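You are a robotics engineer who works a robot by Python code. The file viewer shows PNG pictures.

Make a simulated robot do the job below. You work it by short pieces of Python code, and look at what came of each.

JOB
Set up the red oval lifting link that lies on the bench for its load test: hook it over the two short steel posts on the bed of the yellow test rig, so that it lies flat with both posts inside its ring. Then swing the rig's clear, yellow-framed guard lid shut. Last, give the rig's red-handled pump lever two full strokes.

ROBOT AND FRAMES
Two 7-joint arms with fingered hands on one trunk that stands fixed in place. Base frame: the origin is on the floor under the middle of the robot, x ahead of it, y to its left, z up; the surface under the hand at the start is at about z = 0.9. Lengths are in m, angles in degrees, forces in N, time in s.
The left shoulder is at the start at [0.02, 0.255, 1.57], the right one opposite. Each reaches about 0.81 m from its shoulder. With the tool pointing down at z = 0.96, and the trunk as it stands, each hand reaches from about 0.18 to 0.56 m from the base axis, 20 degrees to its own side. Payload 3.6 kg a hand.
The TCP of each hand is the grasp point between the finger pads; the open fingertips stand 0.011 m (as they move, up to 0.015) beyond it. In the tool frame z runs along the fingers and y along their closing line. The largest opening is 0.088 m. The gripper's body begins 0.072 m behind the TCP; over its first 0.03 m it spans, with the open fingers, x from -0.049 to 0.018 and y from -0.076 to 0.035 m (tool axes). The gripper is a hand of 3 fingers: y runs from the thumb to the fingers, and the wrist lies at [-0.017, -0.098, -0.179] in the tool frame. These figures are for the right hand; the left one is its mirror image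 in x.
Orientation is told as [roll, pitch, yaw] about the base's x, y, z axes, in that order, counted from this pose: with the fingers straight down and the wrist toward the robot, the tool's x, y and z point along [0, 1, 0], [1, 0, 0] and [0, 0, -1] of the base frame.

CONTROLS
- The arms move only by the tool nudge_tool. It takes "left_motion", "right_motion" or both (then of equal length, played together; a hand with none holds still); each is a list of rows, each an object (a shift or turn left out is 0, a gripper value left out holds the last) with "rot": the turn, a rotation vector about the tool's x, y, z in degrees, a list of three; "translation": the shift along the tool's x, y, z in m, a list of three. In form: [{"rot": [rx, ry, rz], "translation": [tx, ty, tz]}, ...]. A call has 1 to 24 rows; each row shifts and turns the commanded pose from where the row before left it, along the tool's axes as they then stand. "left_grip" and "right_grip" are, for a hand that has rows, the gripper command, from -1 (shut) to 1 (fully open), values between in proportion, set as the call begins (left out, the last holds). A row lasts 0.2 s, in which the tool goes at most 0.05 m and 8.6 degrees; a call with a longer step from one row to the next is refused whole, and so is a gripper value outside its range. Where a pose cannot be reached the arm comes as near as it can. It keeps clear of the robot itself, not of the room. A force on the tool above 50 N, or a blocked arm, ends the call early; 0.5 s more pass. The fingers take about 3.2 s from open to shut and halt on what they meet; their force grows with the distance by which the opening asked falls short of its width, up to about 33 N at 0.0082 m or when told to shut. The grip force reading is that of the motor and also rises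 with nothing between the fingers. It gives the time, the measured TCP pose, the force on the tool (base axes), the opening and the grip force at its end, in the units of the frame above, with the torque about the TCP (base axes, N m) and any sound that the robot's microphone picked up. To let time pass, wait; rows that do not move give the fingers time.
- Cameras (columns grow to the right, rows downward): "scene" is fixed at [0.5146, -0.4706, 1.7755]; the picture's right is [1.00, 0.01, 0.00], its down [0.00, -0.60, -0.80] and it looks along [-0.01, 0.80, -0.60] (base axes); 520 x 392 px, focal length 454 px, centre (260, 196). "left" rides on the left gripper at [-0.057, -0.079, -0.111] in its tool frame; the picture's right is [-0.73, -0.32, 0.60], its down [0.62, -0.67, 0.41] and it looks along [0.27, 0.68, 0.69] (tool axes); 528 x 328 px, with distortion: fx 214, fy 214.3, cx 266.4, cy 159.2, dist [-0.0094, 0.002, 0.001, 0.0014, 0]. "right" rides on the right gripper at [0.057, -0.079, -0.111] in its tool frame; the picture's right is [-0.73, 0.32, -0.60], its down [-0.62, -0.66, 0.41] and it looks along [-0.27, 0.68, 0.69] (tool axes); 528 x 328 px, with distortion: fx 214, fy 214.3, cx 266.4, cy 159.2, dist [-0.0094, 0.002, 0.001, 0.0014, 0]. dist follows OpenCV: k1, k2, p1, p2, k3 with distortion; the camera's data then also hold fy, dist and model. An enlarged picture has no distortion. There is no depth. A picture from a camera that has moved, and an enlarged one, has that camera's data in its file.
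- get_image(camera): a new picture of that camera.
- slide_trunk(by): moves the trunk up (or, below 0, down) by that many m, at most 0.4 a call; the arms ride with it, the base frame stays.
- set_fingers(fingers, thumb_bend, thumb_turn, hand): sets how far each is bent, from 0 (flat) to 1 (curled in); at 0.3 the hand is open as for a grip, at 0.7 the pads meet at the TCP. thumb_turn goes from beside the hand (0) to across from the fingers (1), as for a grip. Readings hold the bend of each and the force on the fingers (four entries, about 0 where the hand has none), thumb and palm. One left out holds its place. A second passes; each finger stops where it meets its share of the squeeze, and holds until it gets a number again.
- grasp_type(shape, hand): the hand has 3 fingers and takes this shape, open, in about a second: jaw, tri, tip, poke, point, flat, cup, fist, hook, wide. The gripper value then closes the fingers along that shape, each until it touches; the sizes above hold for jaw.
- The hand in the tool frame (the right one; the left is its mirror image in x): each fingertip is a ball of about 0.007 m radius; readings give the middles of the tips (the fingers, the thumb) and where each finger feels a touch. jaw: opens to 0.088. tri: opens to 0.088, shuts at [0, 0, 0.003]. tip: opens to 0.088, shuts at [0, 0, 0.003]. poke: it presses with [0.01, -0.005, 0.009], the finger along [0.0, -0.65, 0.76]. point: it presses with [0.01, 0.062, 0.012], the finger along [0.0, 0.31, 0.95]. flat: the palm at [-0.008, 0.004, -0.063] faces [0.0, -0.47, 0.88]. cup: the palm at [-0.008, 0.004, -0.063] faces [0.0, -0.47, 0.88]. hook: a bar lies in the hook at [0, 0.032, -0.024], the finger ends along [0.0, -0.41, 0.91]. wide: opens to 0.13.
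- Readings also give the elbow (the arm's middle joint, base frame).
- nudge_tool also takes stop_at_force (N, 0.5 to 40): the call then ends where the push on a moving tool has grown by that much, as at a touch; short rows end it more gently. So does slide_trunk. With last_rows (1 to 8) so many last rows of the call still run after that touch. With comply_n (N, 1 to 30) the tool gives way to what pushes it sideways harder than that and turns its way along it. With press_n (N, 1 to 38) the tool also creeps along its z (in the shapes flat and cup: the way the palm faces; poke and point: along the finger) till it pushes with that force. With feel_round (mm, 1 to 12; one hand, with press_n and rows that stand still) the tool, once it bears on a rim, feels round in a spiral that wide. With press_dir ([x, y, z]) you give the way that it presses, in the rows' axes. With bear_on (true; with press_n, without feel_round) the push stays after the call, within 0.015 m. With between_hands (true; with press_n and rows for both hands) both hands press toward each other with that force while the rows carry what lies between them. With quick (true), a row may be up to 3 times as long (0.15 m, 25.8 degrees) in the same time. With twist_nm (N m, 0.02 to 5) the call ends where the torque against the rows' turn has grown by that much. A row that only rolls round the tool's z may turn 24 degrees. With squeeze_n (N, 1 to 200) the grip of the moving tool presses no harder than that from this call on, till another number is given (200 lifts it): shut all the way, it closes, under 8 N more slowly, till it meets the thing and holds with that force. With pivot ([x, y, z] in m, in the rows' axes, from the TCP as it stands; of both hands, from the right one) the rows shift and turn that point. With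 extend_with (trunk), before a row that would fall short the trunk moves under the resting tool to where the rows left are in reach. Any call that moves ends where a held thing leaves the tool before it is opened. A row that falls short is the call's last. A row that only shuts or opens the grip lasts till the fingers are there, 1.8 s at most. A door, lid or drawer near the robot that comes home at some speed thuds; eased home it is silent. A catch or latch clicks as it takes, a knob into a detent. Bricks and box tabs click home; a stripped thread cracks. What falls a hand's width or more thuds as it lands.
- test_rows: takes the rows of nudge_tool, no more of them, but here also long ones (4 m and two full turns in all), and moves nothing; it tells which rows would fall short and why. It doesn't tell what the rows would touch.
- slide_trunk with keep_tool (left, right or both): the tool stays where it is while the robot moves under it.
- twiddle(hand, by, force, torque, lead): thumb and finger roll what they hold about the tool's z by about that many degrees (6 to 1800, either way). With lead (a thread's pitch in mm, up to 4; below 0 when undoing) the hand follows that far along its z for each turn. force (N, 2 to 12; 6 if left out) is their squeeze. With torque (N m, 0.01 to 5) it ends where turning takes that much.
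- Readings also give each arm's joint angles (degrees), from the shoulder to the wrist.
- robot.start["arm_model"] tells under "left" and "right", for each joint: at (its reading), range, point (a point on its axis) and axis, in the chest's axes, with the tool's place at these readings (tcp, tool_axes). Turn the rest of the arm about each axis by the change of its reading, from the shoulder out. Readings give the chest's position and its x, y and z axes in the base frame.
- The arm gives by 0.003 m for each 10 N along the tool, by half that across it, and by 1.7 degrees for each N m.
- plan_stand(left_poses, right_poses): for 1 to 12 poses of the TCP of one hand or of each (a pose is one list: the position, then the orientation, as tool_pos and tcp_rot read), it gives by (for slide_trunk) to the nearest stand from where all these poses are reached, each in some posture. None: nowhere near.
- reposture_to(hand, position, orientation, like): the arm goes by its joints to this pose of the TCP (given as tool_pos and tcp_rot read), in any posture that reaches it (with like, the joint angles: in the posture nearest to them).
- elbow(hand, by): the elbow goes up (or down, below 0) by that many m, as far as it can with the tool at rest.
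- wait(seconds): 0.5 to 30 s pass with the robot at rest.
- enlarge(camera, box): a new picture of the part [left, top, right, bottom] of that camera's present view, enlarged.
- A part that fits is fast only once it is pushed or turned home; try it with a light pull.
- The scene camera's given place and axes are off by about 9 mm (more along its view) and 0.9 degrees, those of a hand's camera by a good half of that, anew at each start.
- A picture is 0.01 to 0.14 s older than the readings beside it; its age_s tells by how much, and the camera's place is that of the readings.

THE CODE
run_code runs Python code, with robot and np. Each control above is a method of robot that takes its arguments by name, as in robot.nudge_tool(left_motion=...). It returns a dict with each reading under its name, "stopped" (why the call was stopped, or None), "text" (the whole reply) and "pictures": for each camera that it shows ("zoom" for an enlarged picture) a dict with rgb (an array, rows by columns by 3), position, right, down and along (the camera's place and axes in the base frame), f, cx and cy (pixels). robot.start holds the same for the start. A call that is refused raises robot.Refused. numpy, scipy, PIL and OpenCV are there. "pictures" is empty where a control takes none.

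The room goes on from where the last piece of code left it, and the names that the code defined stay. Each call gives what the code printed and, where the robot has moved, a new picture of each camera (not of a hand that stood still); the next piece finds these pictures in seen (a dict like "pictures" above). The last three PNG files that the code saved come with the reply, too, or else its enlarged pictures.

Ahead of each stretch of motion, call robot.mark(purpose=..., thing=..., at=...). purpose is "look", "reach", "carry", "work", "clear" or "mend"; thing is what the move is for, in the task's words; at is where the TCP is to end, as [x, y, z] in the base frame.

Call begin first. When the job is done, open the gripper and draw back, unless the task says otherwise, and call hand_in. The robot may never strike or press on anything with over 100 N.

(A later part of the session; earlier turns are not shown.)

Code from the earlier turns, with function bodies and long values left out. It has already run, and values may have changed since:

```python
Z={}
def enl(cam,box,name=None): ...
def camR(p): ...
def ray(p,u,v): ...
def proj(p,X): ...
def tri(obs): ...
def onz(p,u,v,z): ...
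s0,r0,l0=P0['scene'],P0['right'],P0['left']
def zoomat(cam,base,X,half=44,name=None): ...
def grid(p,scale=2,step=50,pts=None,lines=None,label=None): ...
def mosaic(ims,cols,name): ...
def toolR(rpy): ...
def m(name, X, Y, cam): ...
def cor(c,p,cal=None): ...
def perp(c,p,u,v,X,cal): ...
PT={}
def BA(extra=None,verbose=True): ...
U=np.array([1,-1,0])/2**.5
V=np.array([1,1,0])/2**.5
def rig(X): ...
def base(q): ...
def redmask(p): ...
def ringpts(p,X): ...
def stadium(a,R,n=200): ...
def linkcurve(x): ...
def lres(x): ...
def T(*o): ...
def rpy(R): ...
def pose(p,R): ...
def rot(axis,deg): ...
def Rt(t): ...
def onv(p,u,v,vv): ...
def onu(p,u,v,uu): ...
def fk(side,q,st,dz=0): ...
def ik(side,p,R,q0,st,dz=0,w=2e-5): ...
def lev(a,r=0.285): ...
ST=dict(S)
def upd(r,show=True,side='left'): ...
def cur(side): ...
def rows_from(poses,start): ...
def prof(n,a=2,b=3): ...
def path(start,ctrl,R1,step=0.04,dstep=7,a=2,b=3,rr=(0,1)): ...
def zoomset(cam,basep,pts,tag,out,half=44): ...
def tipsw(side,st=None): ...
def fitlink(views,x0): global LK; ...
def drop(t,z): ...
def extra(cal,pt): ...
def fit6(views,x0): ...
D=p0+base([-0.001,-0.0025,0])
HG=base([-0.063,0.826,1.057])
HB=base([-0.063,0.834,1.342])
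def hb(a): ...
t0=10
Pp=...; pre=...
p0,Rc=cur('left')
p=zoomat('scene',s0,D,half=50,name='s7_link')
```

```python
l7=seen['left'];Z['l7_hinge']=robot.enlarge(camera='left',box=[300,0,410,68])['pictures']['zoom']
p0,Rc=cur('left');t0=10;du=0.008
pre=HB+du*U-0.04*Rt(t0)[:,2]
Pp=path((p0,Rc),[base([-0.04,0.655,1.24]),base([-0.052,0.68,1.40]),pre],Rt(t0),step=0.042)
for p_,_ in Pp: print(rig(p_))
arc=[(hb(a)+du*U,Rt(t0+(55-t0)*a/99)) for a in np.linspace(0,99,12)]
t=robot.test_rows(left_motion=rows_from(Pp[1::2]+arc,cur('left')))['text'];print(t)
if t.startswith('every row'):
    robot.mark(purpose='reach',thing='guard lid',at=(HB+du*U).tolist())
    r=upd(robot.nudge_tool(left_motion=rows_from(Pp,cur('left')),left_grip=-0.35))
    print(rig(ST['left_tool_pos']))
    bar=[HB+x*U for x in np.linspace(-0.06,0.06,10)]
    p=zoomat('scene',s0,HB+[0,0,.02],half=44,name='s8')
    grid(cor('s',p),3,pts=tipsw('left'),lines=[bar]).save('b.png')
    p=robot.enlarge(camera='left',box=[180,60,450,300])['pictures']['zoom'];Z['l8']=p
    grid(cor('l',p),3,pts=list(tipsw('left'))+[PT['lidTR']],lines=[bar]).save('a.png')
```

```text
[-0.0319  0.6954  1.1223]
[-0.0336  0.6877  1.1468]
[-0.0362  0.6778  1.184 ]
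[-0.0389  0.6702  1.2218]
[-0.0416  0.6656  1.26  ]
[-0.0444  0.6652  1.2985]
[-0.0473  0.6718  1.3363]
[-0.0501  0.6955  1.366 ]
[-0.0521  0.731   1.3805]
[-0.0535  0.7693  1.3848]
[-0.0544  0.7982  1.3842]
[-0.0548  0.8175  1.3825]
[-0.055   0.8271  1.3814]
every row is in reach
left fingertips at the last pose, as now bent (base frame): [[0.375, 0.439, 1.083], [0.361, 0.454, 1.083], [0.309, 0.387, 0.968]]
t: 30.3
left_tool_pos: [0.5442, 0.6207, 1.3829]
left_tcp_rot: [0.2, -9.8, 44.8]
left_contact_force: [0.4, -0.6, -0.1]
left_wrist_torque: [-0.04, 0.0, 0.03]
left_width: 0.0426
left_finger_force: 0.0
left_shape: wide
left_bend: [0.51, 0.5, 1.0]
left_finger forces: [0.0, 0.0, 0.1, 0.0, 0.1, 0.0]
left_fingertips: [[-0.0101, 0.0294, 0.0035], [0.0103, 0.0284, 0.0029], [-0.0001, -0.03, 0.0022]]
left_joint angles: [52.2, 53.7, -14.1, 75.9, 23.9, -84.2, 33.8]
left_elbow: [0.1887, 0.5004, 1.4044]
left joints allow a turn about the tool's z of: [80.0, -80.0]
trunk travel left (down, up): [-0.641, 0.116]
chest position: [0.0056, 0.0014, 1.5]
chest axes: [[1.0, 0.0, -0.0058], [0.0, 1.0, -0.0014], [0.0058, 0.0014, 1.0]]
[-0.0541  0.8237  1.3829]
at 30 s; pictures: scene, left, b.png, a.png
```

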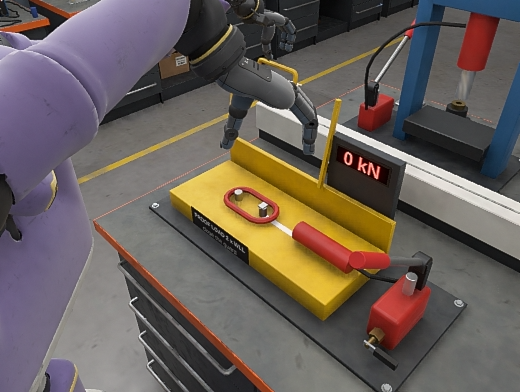

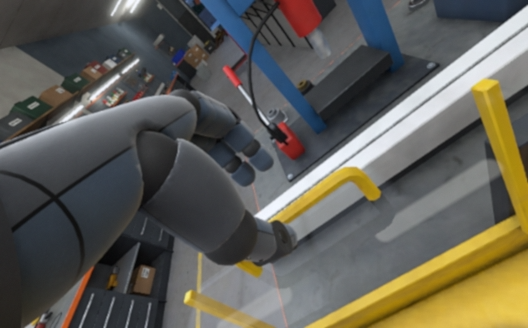

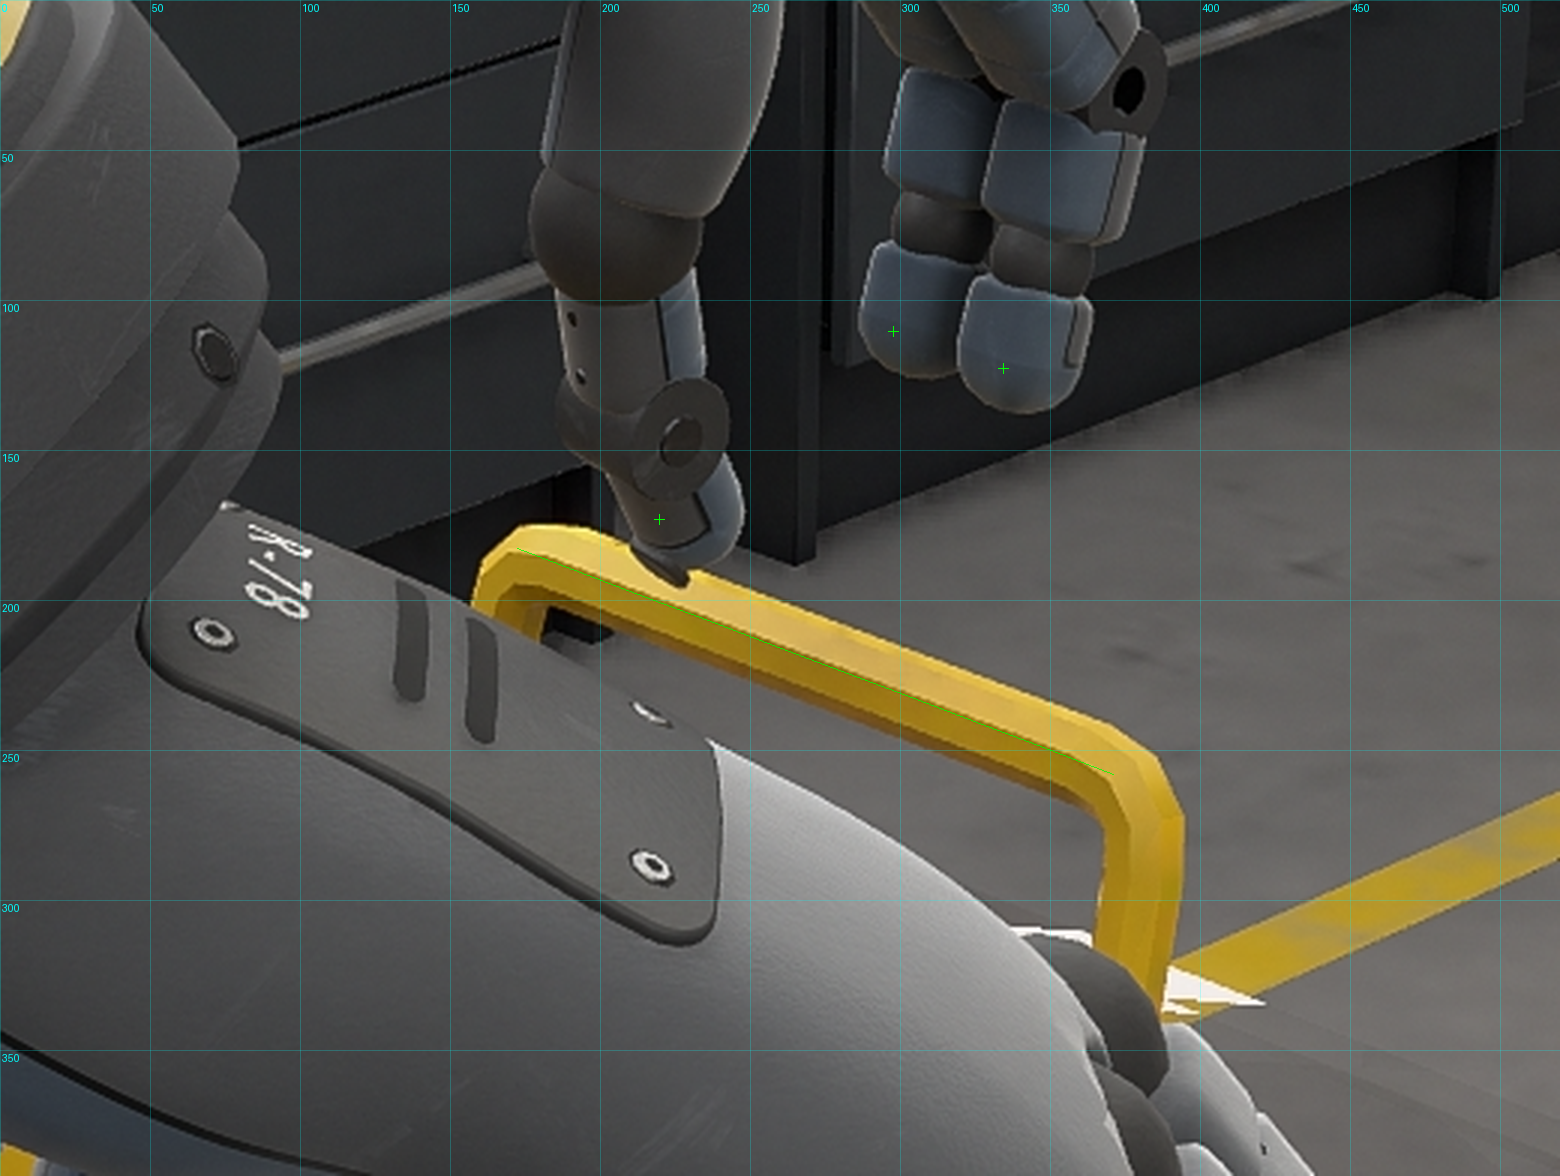

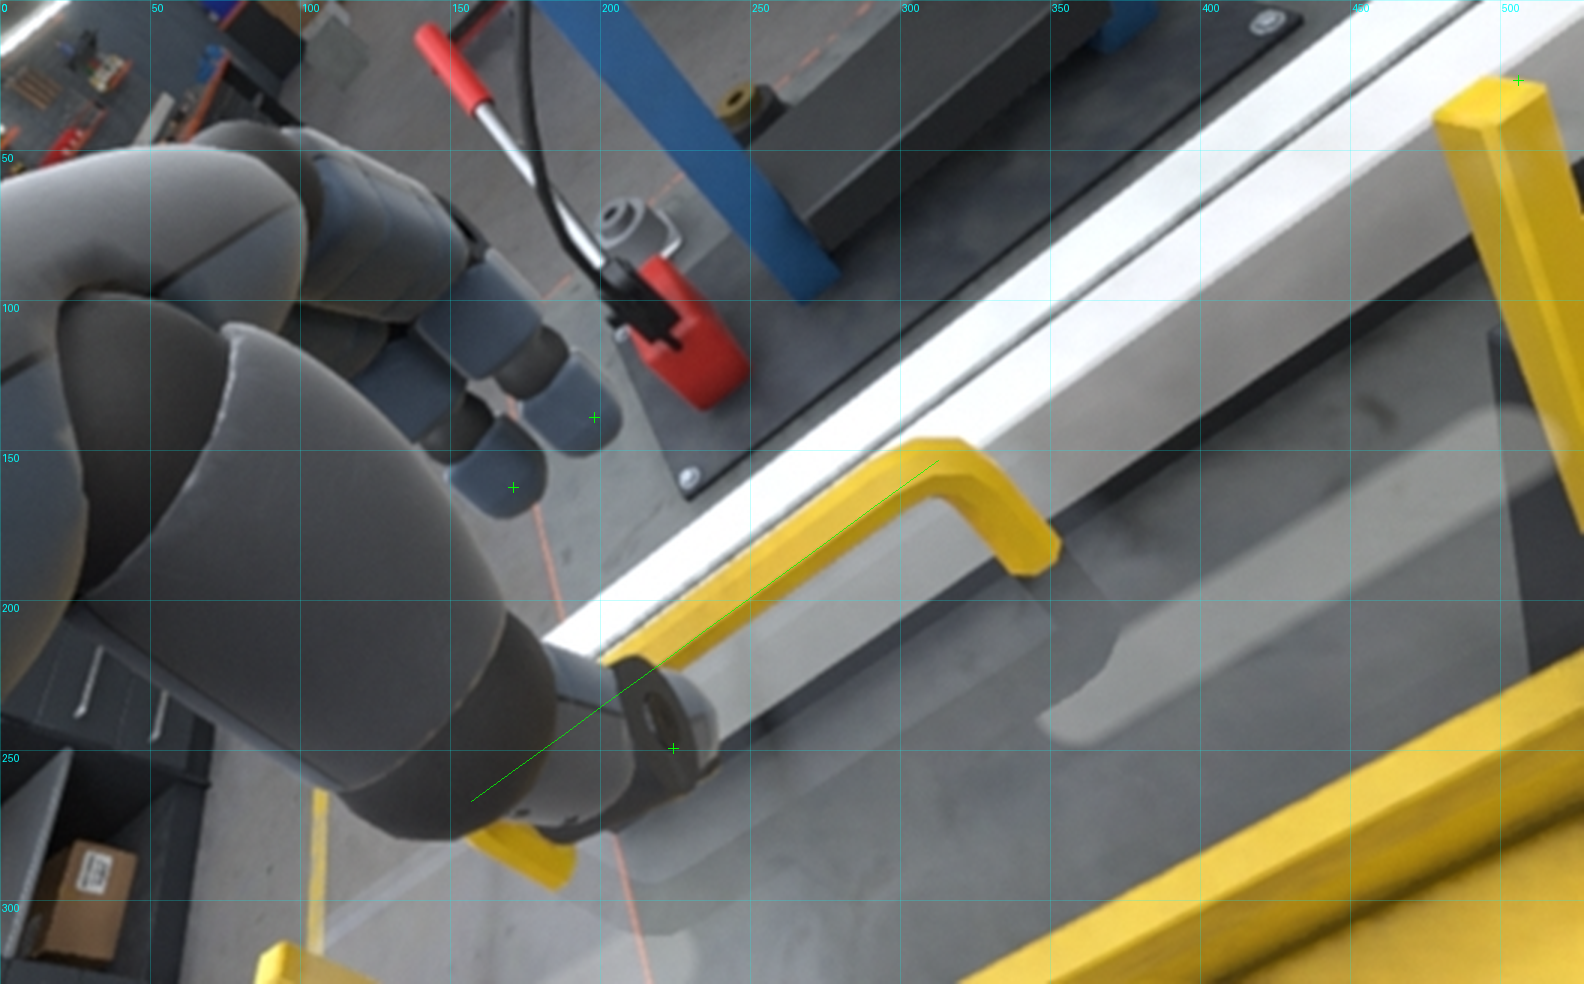

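```python
Gp=HB+du*U+0.005*Rt(t0)[:,2]
Pp=path(cur('left'),[Gp],Rt(t0),step=0.015,a=1,b=2)
r=upd(robot.nudge_tool(left_motion=rows_from(Pp,cur('left'))),show=False)
print(rig(ST['left_tool_pos']),ST['left_contact_force'])
r=upd(robot.nudge_tool(left_motion=[{}],left_grip=-1,squeeze_n=10))
print(rig(ST['left_tool_pos']))
p=zoomat('scene',s0,HB+[0,0,.02],half=44,name='s9')
grid(cor('s',p),2,step=0,pts=tipsw('left'),lines=[bar]).save('b.png')
p=robot.enlarge(camera='left',box=[180,100,380,260])['pictures']['zoom'];Z['l9']=p
grid(cor('l',p),2,pts=list(tipsw('left')),lines=[bar]).save('a.png')
```

```text
[-0.0554  0.8385  1.335 ] [-0.1, 0.0, 0.6]
t: 34.4
left_tool_pos: [0.5539, 0.6323, 1.3351]
left_tcp_rot: [-0.2, -10.2, 44.8]
left_contact_force: [-1.3, 0.1, -0.5]
left_mean force: [-0.33, 0.0, -0.07]
left_wrist_torque: [0.01, -0.01, 0.03]
left_width: 0.005
left_finger_force: 10.0
left_shape: wide
left_bend: [0.69, 0.68, 1.0]
left_finger forces: [3.6, 3.1, 0.0, 0.0, 8.2, 0.0]
left_fingertips: [[-0.0097, 0.0084, 0.0026], [0.0109, 0.0083, 0.0037], [0.0001, -0.0098, 0.0013]]
left_touch: [[-0.0104, 0.0043, -0.001], [0.0096, 0.0038, -0.0014], [0.0, -0.0059, -0.0016]]
left_joint angles: [47.1, 52.6, -13.4, 72.6, 23.0, -76.9, 35.1]
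left_elbow: [0.1825, 0.4977, 1.3882]
left joints allow a turn about the tool's z of: [70.0, -70.0]
trunk travel left (down, up): [-0.641, 0.116]
chest position: [0.0055, 0.0016, 1.5]
chest axes: [[1.0, 0.0, -0.0057], [0.0, 1.0, -0.0016], [0.0057, 0.0016, 1.0]]
[-0.0554  0.8388  1.3351]
at 34 s; pictures: scene, left, b.png, a.png
```

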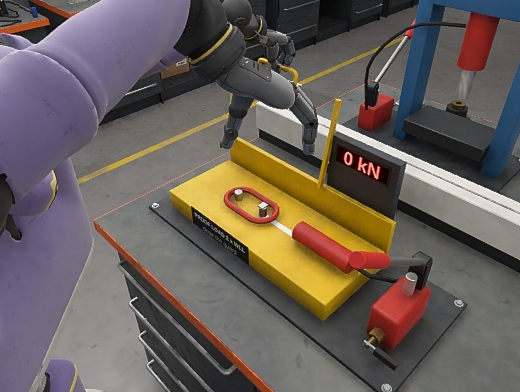

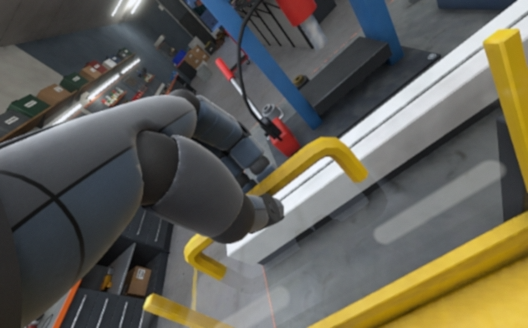

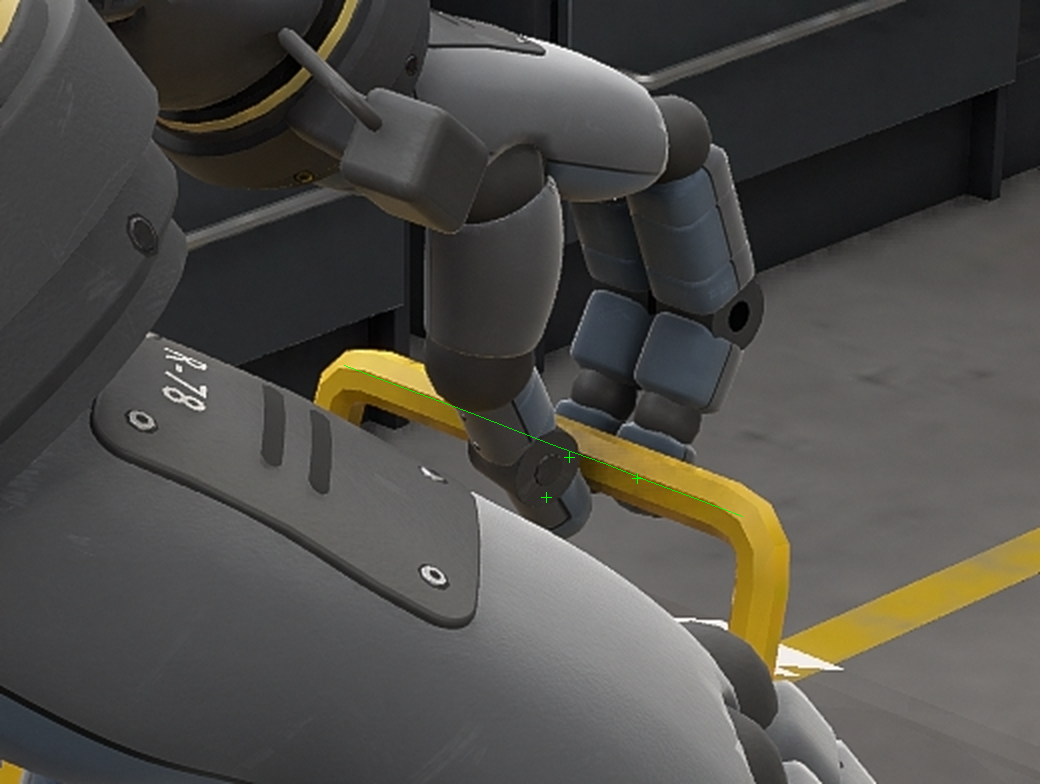

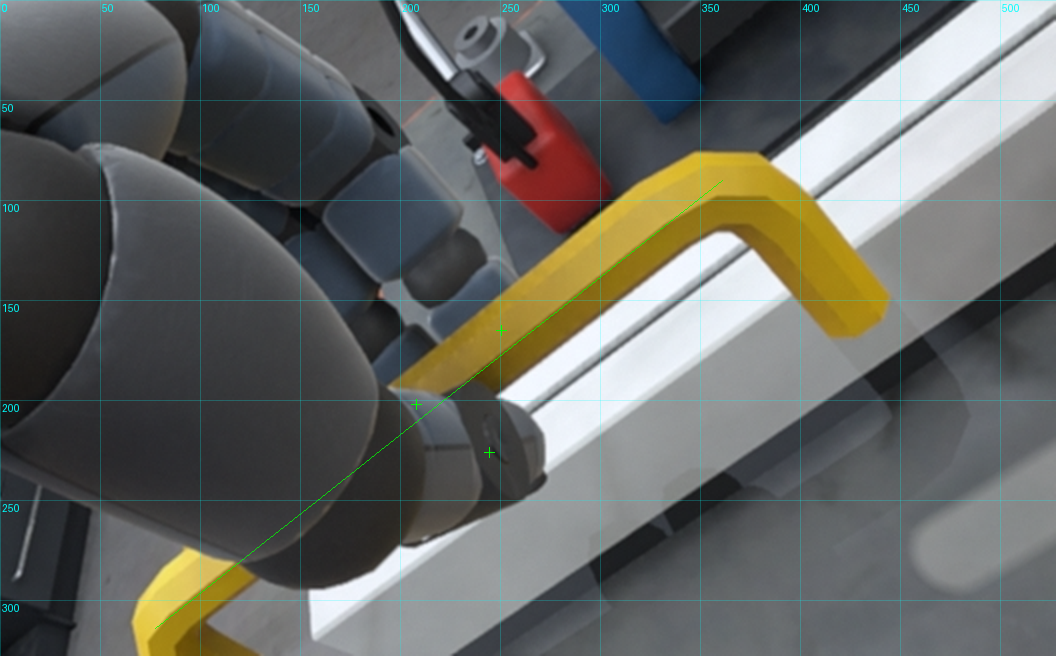

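```python
BO=np.array([0,-0.001,-0.0065])
p0,Rc=cur('left');HB2=p0+Rc@BO;HG2=base([rig(HB2)[0],0.825,1.058])
def lidpose(a):
    R=Rt(10+45*a/99);return HG2+rot(U,a)@(HB2-HG2)-R@BO,R
robot.mark(purpose='work',thing='guard lid',at=lidpose(99)[0].tolist())
Pp=[lidpose(a) for a in 48*prof(11,2,2)]
r=upd(robot.nudge_tool(left_motion=rows_from(Pp,cur('left'))))
def lidcheck(tag):
    p0,Rc=cur('left');X=p0+Rc@BO;print(rig(p0),'F rig',rig(ST['left_contact_force']),'F tool',Rc.T@ST['left_contact_force'])
    bar=[X+x*U for x in np.linspace(-0.06,0.05,10)]
    p=zoomat('scene',s0,X+0.08*U+0.05*V,half=80,name='s'+tag)
    grid(cor('s',p),2,lines=[bar]).save('b.png')
    p=robot.enlarge(camera='left',box=[180,100,380,260])['pictures']['zoom'];Z['l'+tag]=p
    grid(cor('l',p),2,pts=list(tipsw('left')),lines=[bar]).save('a.png')
lidcheck('10')
```

```text
t: 37.1
left_tool_pos: [0.403, 0.4816, 1.2525]
left_tcp_rot: [-0.1, -31.4, 45.2]
left_contact_force: [-1.9, 2.2, -0.9]
left_wrist_torque: [0.01, -0.03, 0.0]
left_width: 0.0042
left_finger_force: 10.4
left_shape: wide
left_bend: [0.71, 0.68, 1.0]
left_finger forces: [2.8, 2.9, 0.0, 0.0, 6.9, 0.0]
left_fingertips: [[-0.0098, 0.0061, 0.0016], [0.0095, 0.0074, 0.0015], [0.0004, -0.0073, 0.0014]]
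left_touch: [[-0.0101, 0.0055, -0.0038], [0.0102, 0.0052, -0.0046], [0.0001, -0.0042, -0.005]]
left_joint angles: [-10.4, 55.5, -3.7, 130.8, -13.0, -85.1, 76.6]
left_elbow: [0.0176, 0.5101, 1.3176]
left joints allow a turn about the tool's z of: [320.0, -310.0]
trunk travel left (down, up): [-0.641, 0.116]
chest position: [0.0032, 0.0022, 1.4984]
chest axes: [[1.0, 0.0001, -0.005], [-0.0001, 1.0, -0.0017], [0.005, 0.0017, 1.0]]
[-0.0556  0.6255  1.2525] F rig [-2.8991  0.2121 -0.9   ] F tool [ 2.8999 -0.2792  0.8789]
at 37 s; pictures: scene, left, b.png, a.png
```

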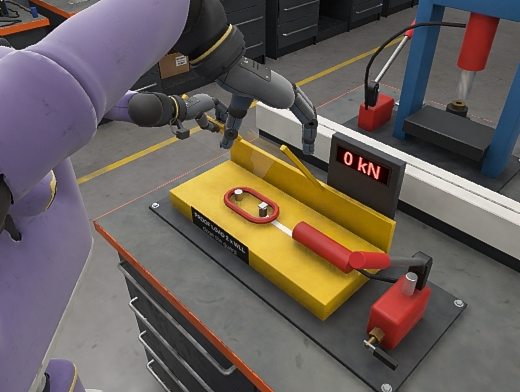

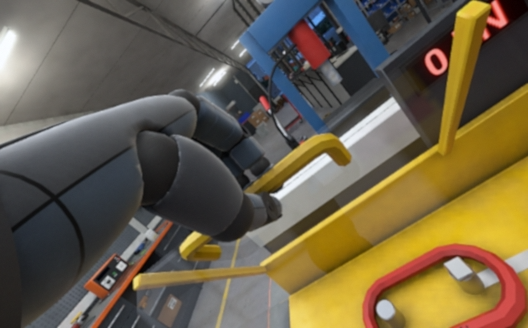

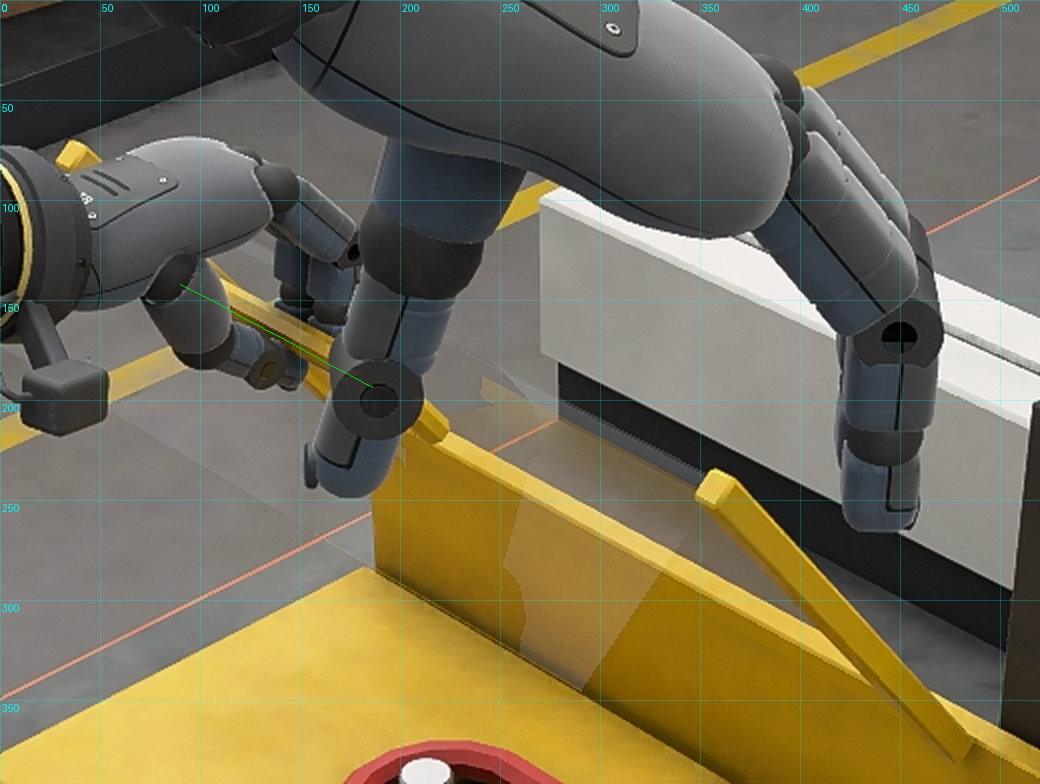

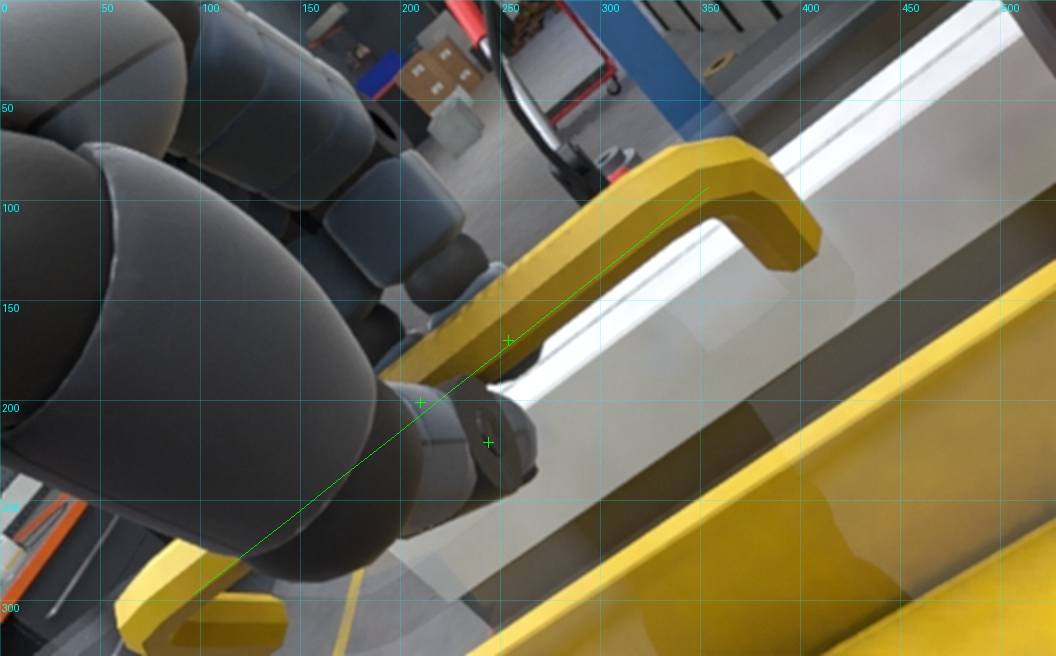

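```python
BO=np.array([0,0.0,-0.0095]);HG2=base([rig(HB2)[0]-0.0005,0.821,1.058])
p0,Rc=cur('left');Xn=p0+Rc@BO
def angof(X): w=rig(X-HG2);return np.degrees(np.arctan2(-w[1],w[2]))
a0=angof(Xn)-angof(HB2);print(a0,np.linalg.norm(Xn-HG2),np.linalg.norm(HB2-HG2),rig(lidpose(a0)[0]-p0))
Pp=[lidpose(a) for a in a0+(93-a0)*prof(11,2,3)]
P2=[lidpose(a) for a in np.arange(93.8,104,0.8)]
t=robot.test_rows(left_motion=rows_from(Pp+P2[::3],cur('left')))['text'];print(t)
if t.startswith('every row'):
    r=upd(robot.nudge_tool(left_motion=rows_from(Pp,cur('left'))),show=False)
    print(r['stopped'],rig(ST['left_tool_pos']),rig(ST['left_contact_force']),ST['left_finger_force'],ST.get('left_touch'))
    if not r['stopped'] and np.linalg.norm(ST['left_contact_force'])<10:
        r=upd(robot.nudge_tool(left_motion=rows_from(P2,Pp[-1]),stop_at_force=6))
    lidcheck('11')
```

```text
47.850770929053716 0.28500495185862457 0.2837516638405335 [ 0.0001  0.0009 -0.0009]
every row is in reach
left fingertips at the last pose, as now bent (base frame): [[0.362, 0.425, 1.005], [0.348, 0.439, 1.005], [0.349, 0.427, 0.992]]
None [-0.0551  0.5471  1.0506] [-1.7678  3.7477  0.3   ] 10.3 [[-0.0083, 0.004, -0.0051], [0.0099, 0.0042, -0.0062], [-0.0012, -0.0023, -0.0068]]
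t: 42.9
left_tool_pos: [0.3527, 0.4284, 1.0103]
left_tcp_rot: [-0.7, -56.9, 45.4]
left_contact_force: [1.1, 2.8, 1.4]
left_wrist_torque: [-0.08, 0.05, -0.03]
left_width: 0.0005
left_finger_force: 10.1
left_shape: wide
left_bend: [0.72, 0.72, 1.0]
left_finger forces: [1.5, 1.4, 0.0, 0.0, 0.0, 0.0]
left_fingertips: [[-0.0101, 0.0046, 0.0018], [0.0103, 0.0046, 0.0018], [0.0002, -0.0036, 0.001]]
left_touch: [[-0.009, 0.0127, -0.0187], [0.0097, 0.0124, -0.0181], -]
left_joint angles: [-9.8, 27.9, -33.3, 77.3, -83.2, -77.8, 127.9]
left_elbow: [-0.0045, 0.385, 1.2192]
left joints allow a turn about the tool's z of: [340.0, -100.0]
trunk travel left (down, up): [-0.641, 0.116]
chest position: [0.0036, 0.0012, 1.4995]
chest axes: [[1.0, 0.0001, -0.0049], [-0.0001, 1.0, -0.0011], [0.0049, 0.0011, 1.0]]
stopped in row 12 (left hand): the held thing left the tool; the commanded pose is now the measured one
[-0.0535  0.5523  1.0103] F rig [-1.2021  2.7577  1.4   ] F tool [1.2017 2.6833 1.5381]
at 43 s; pictures: scene, left, b.png, a.png
```

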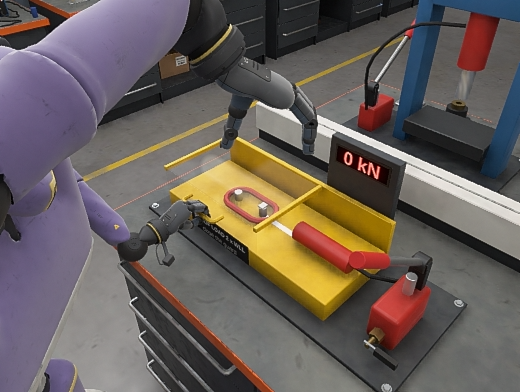

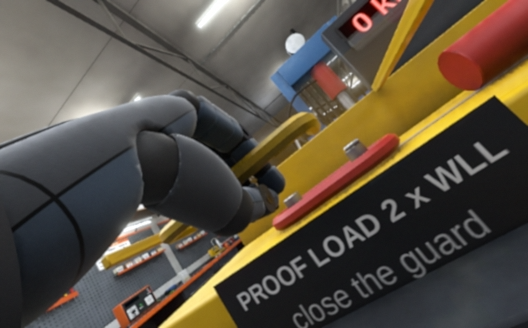

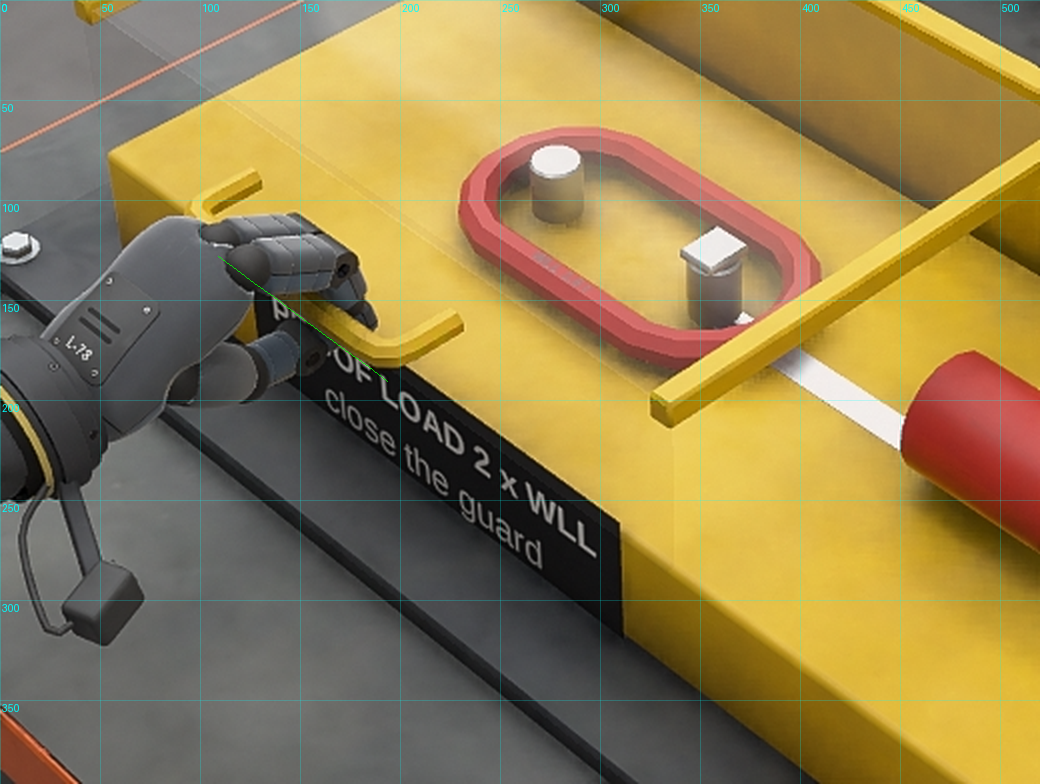

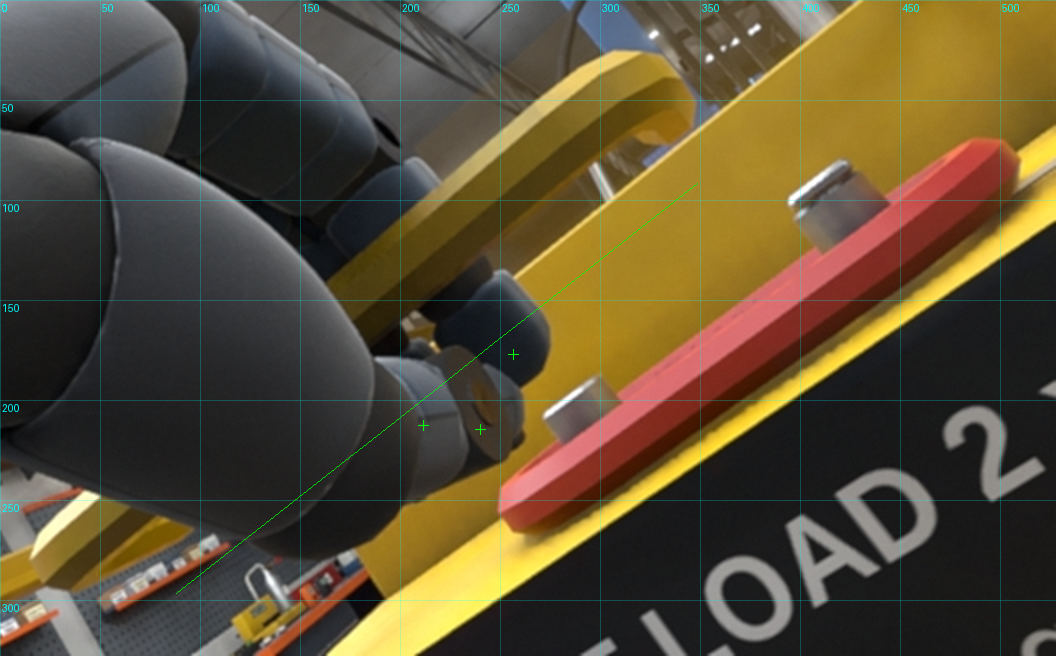

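```python
lines=[[base([uu,vv,zz]) for vv in(0.575,0.82)] for uu in(0.126,) for zz in(1.050,1.066)]
a=zoomat('scene',s0,base([0.12,0.60,1.03]),half=44,name='s12a')
b=zoomat('scene',s0,base([0.12,0.80,1.06]),half=44,name='s12b')
grid(cor('s',a),3,lines=lines).save('a.png');grid(cor('s',b),3,lines=lines).save('b.png')
p=robot.enlarge(camera='left',box=[300,0,528,200])['pictures']['zoom'];Z['l12']=p
grid(cor('l',p),3,lines=[[base([0.114,vv,zz]) for vv in(0.575,0.82)] for zz in(1.050,1.066)]).save('c.png')
```

```text
at 43 s; pictures: a.png, b.png, c.png
```

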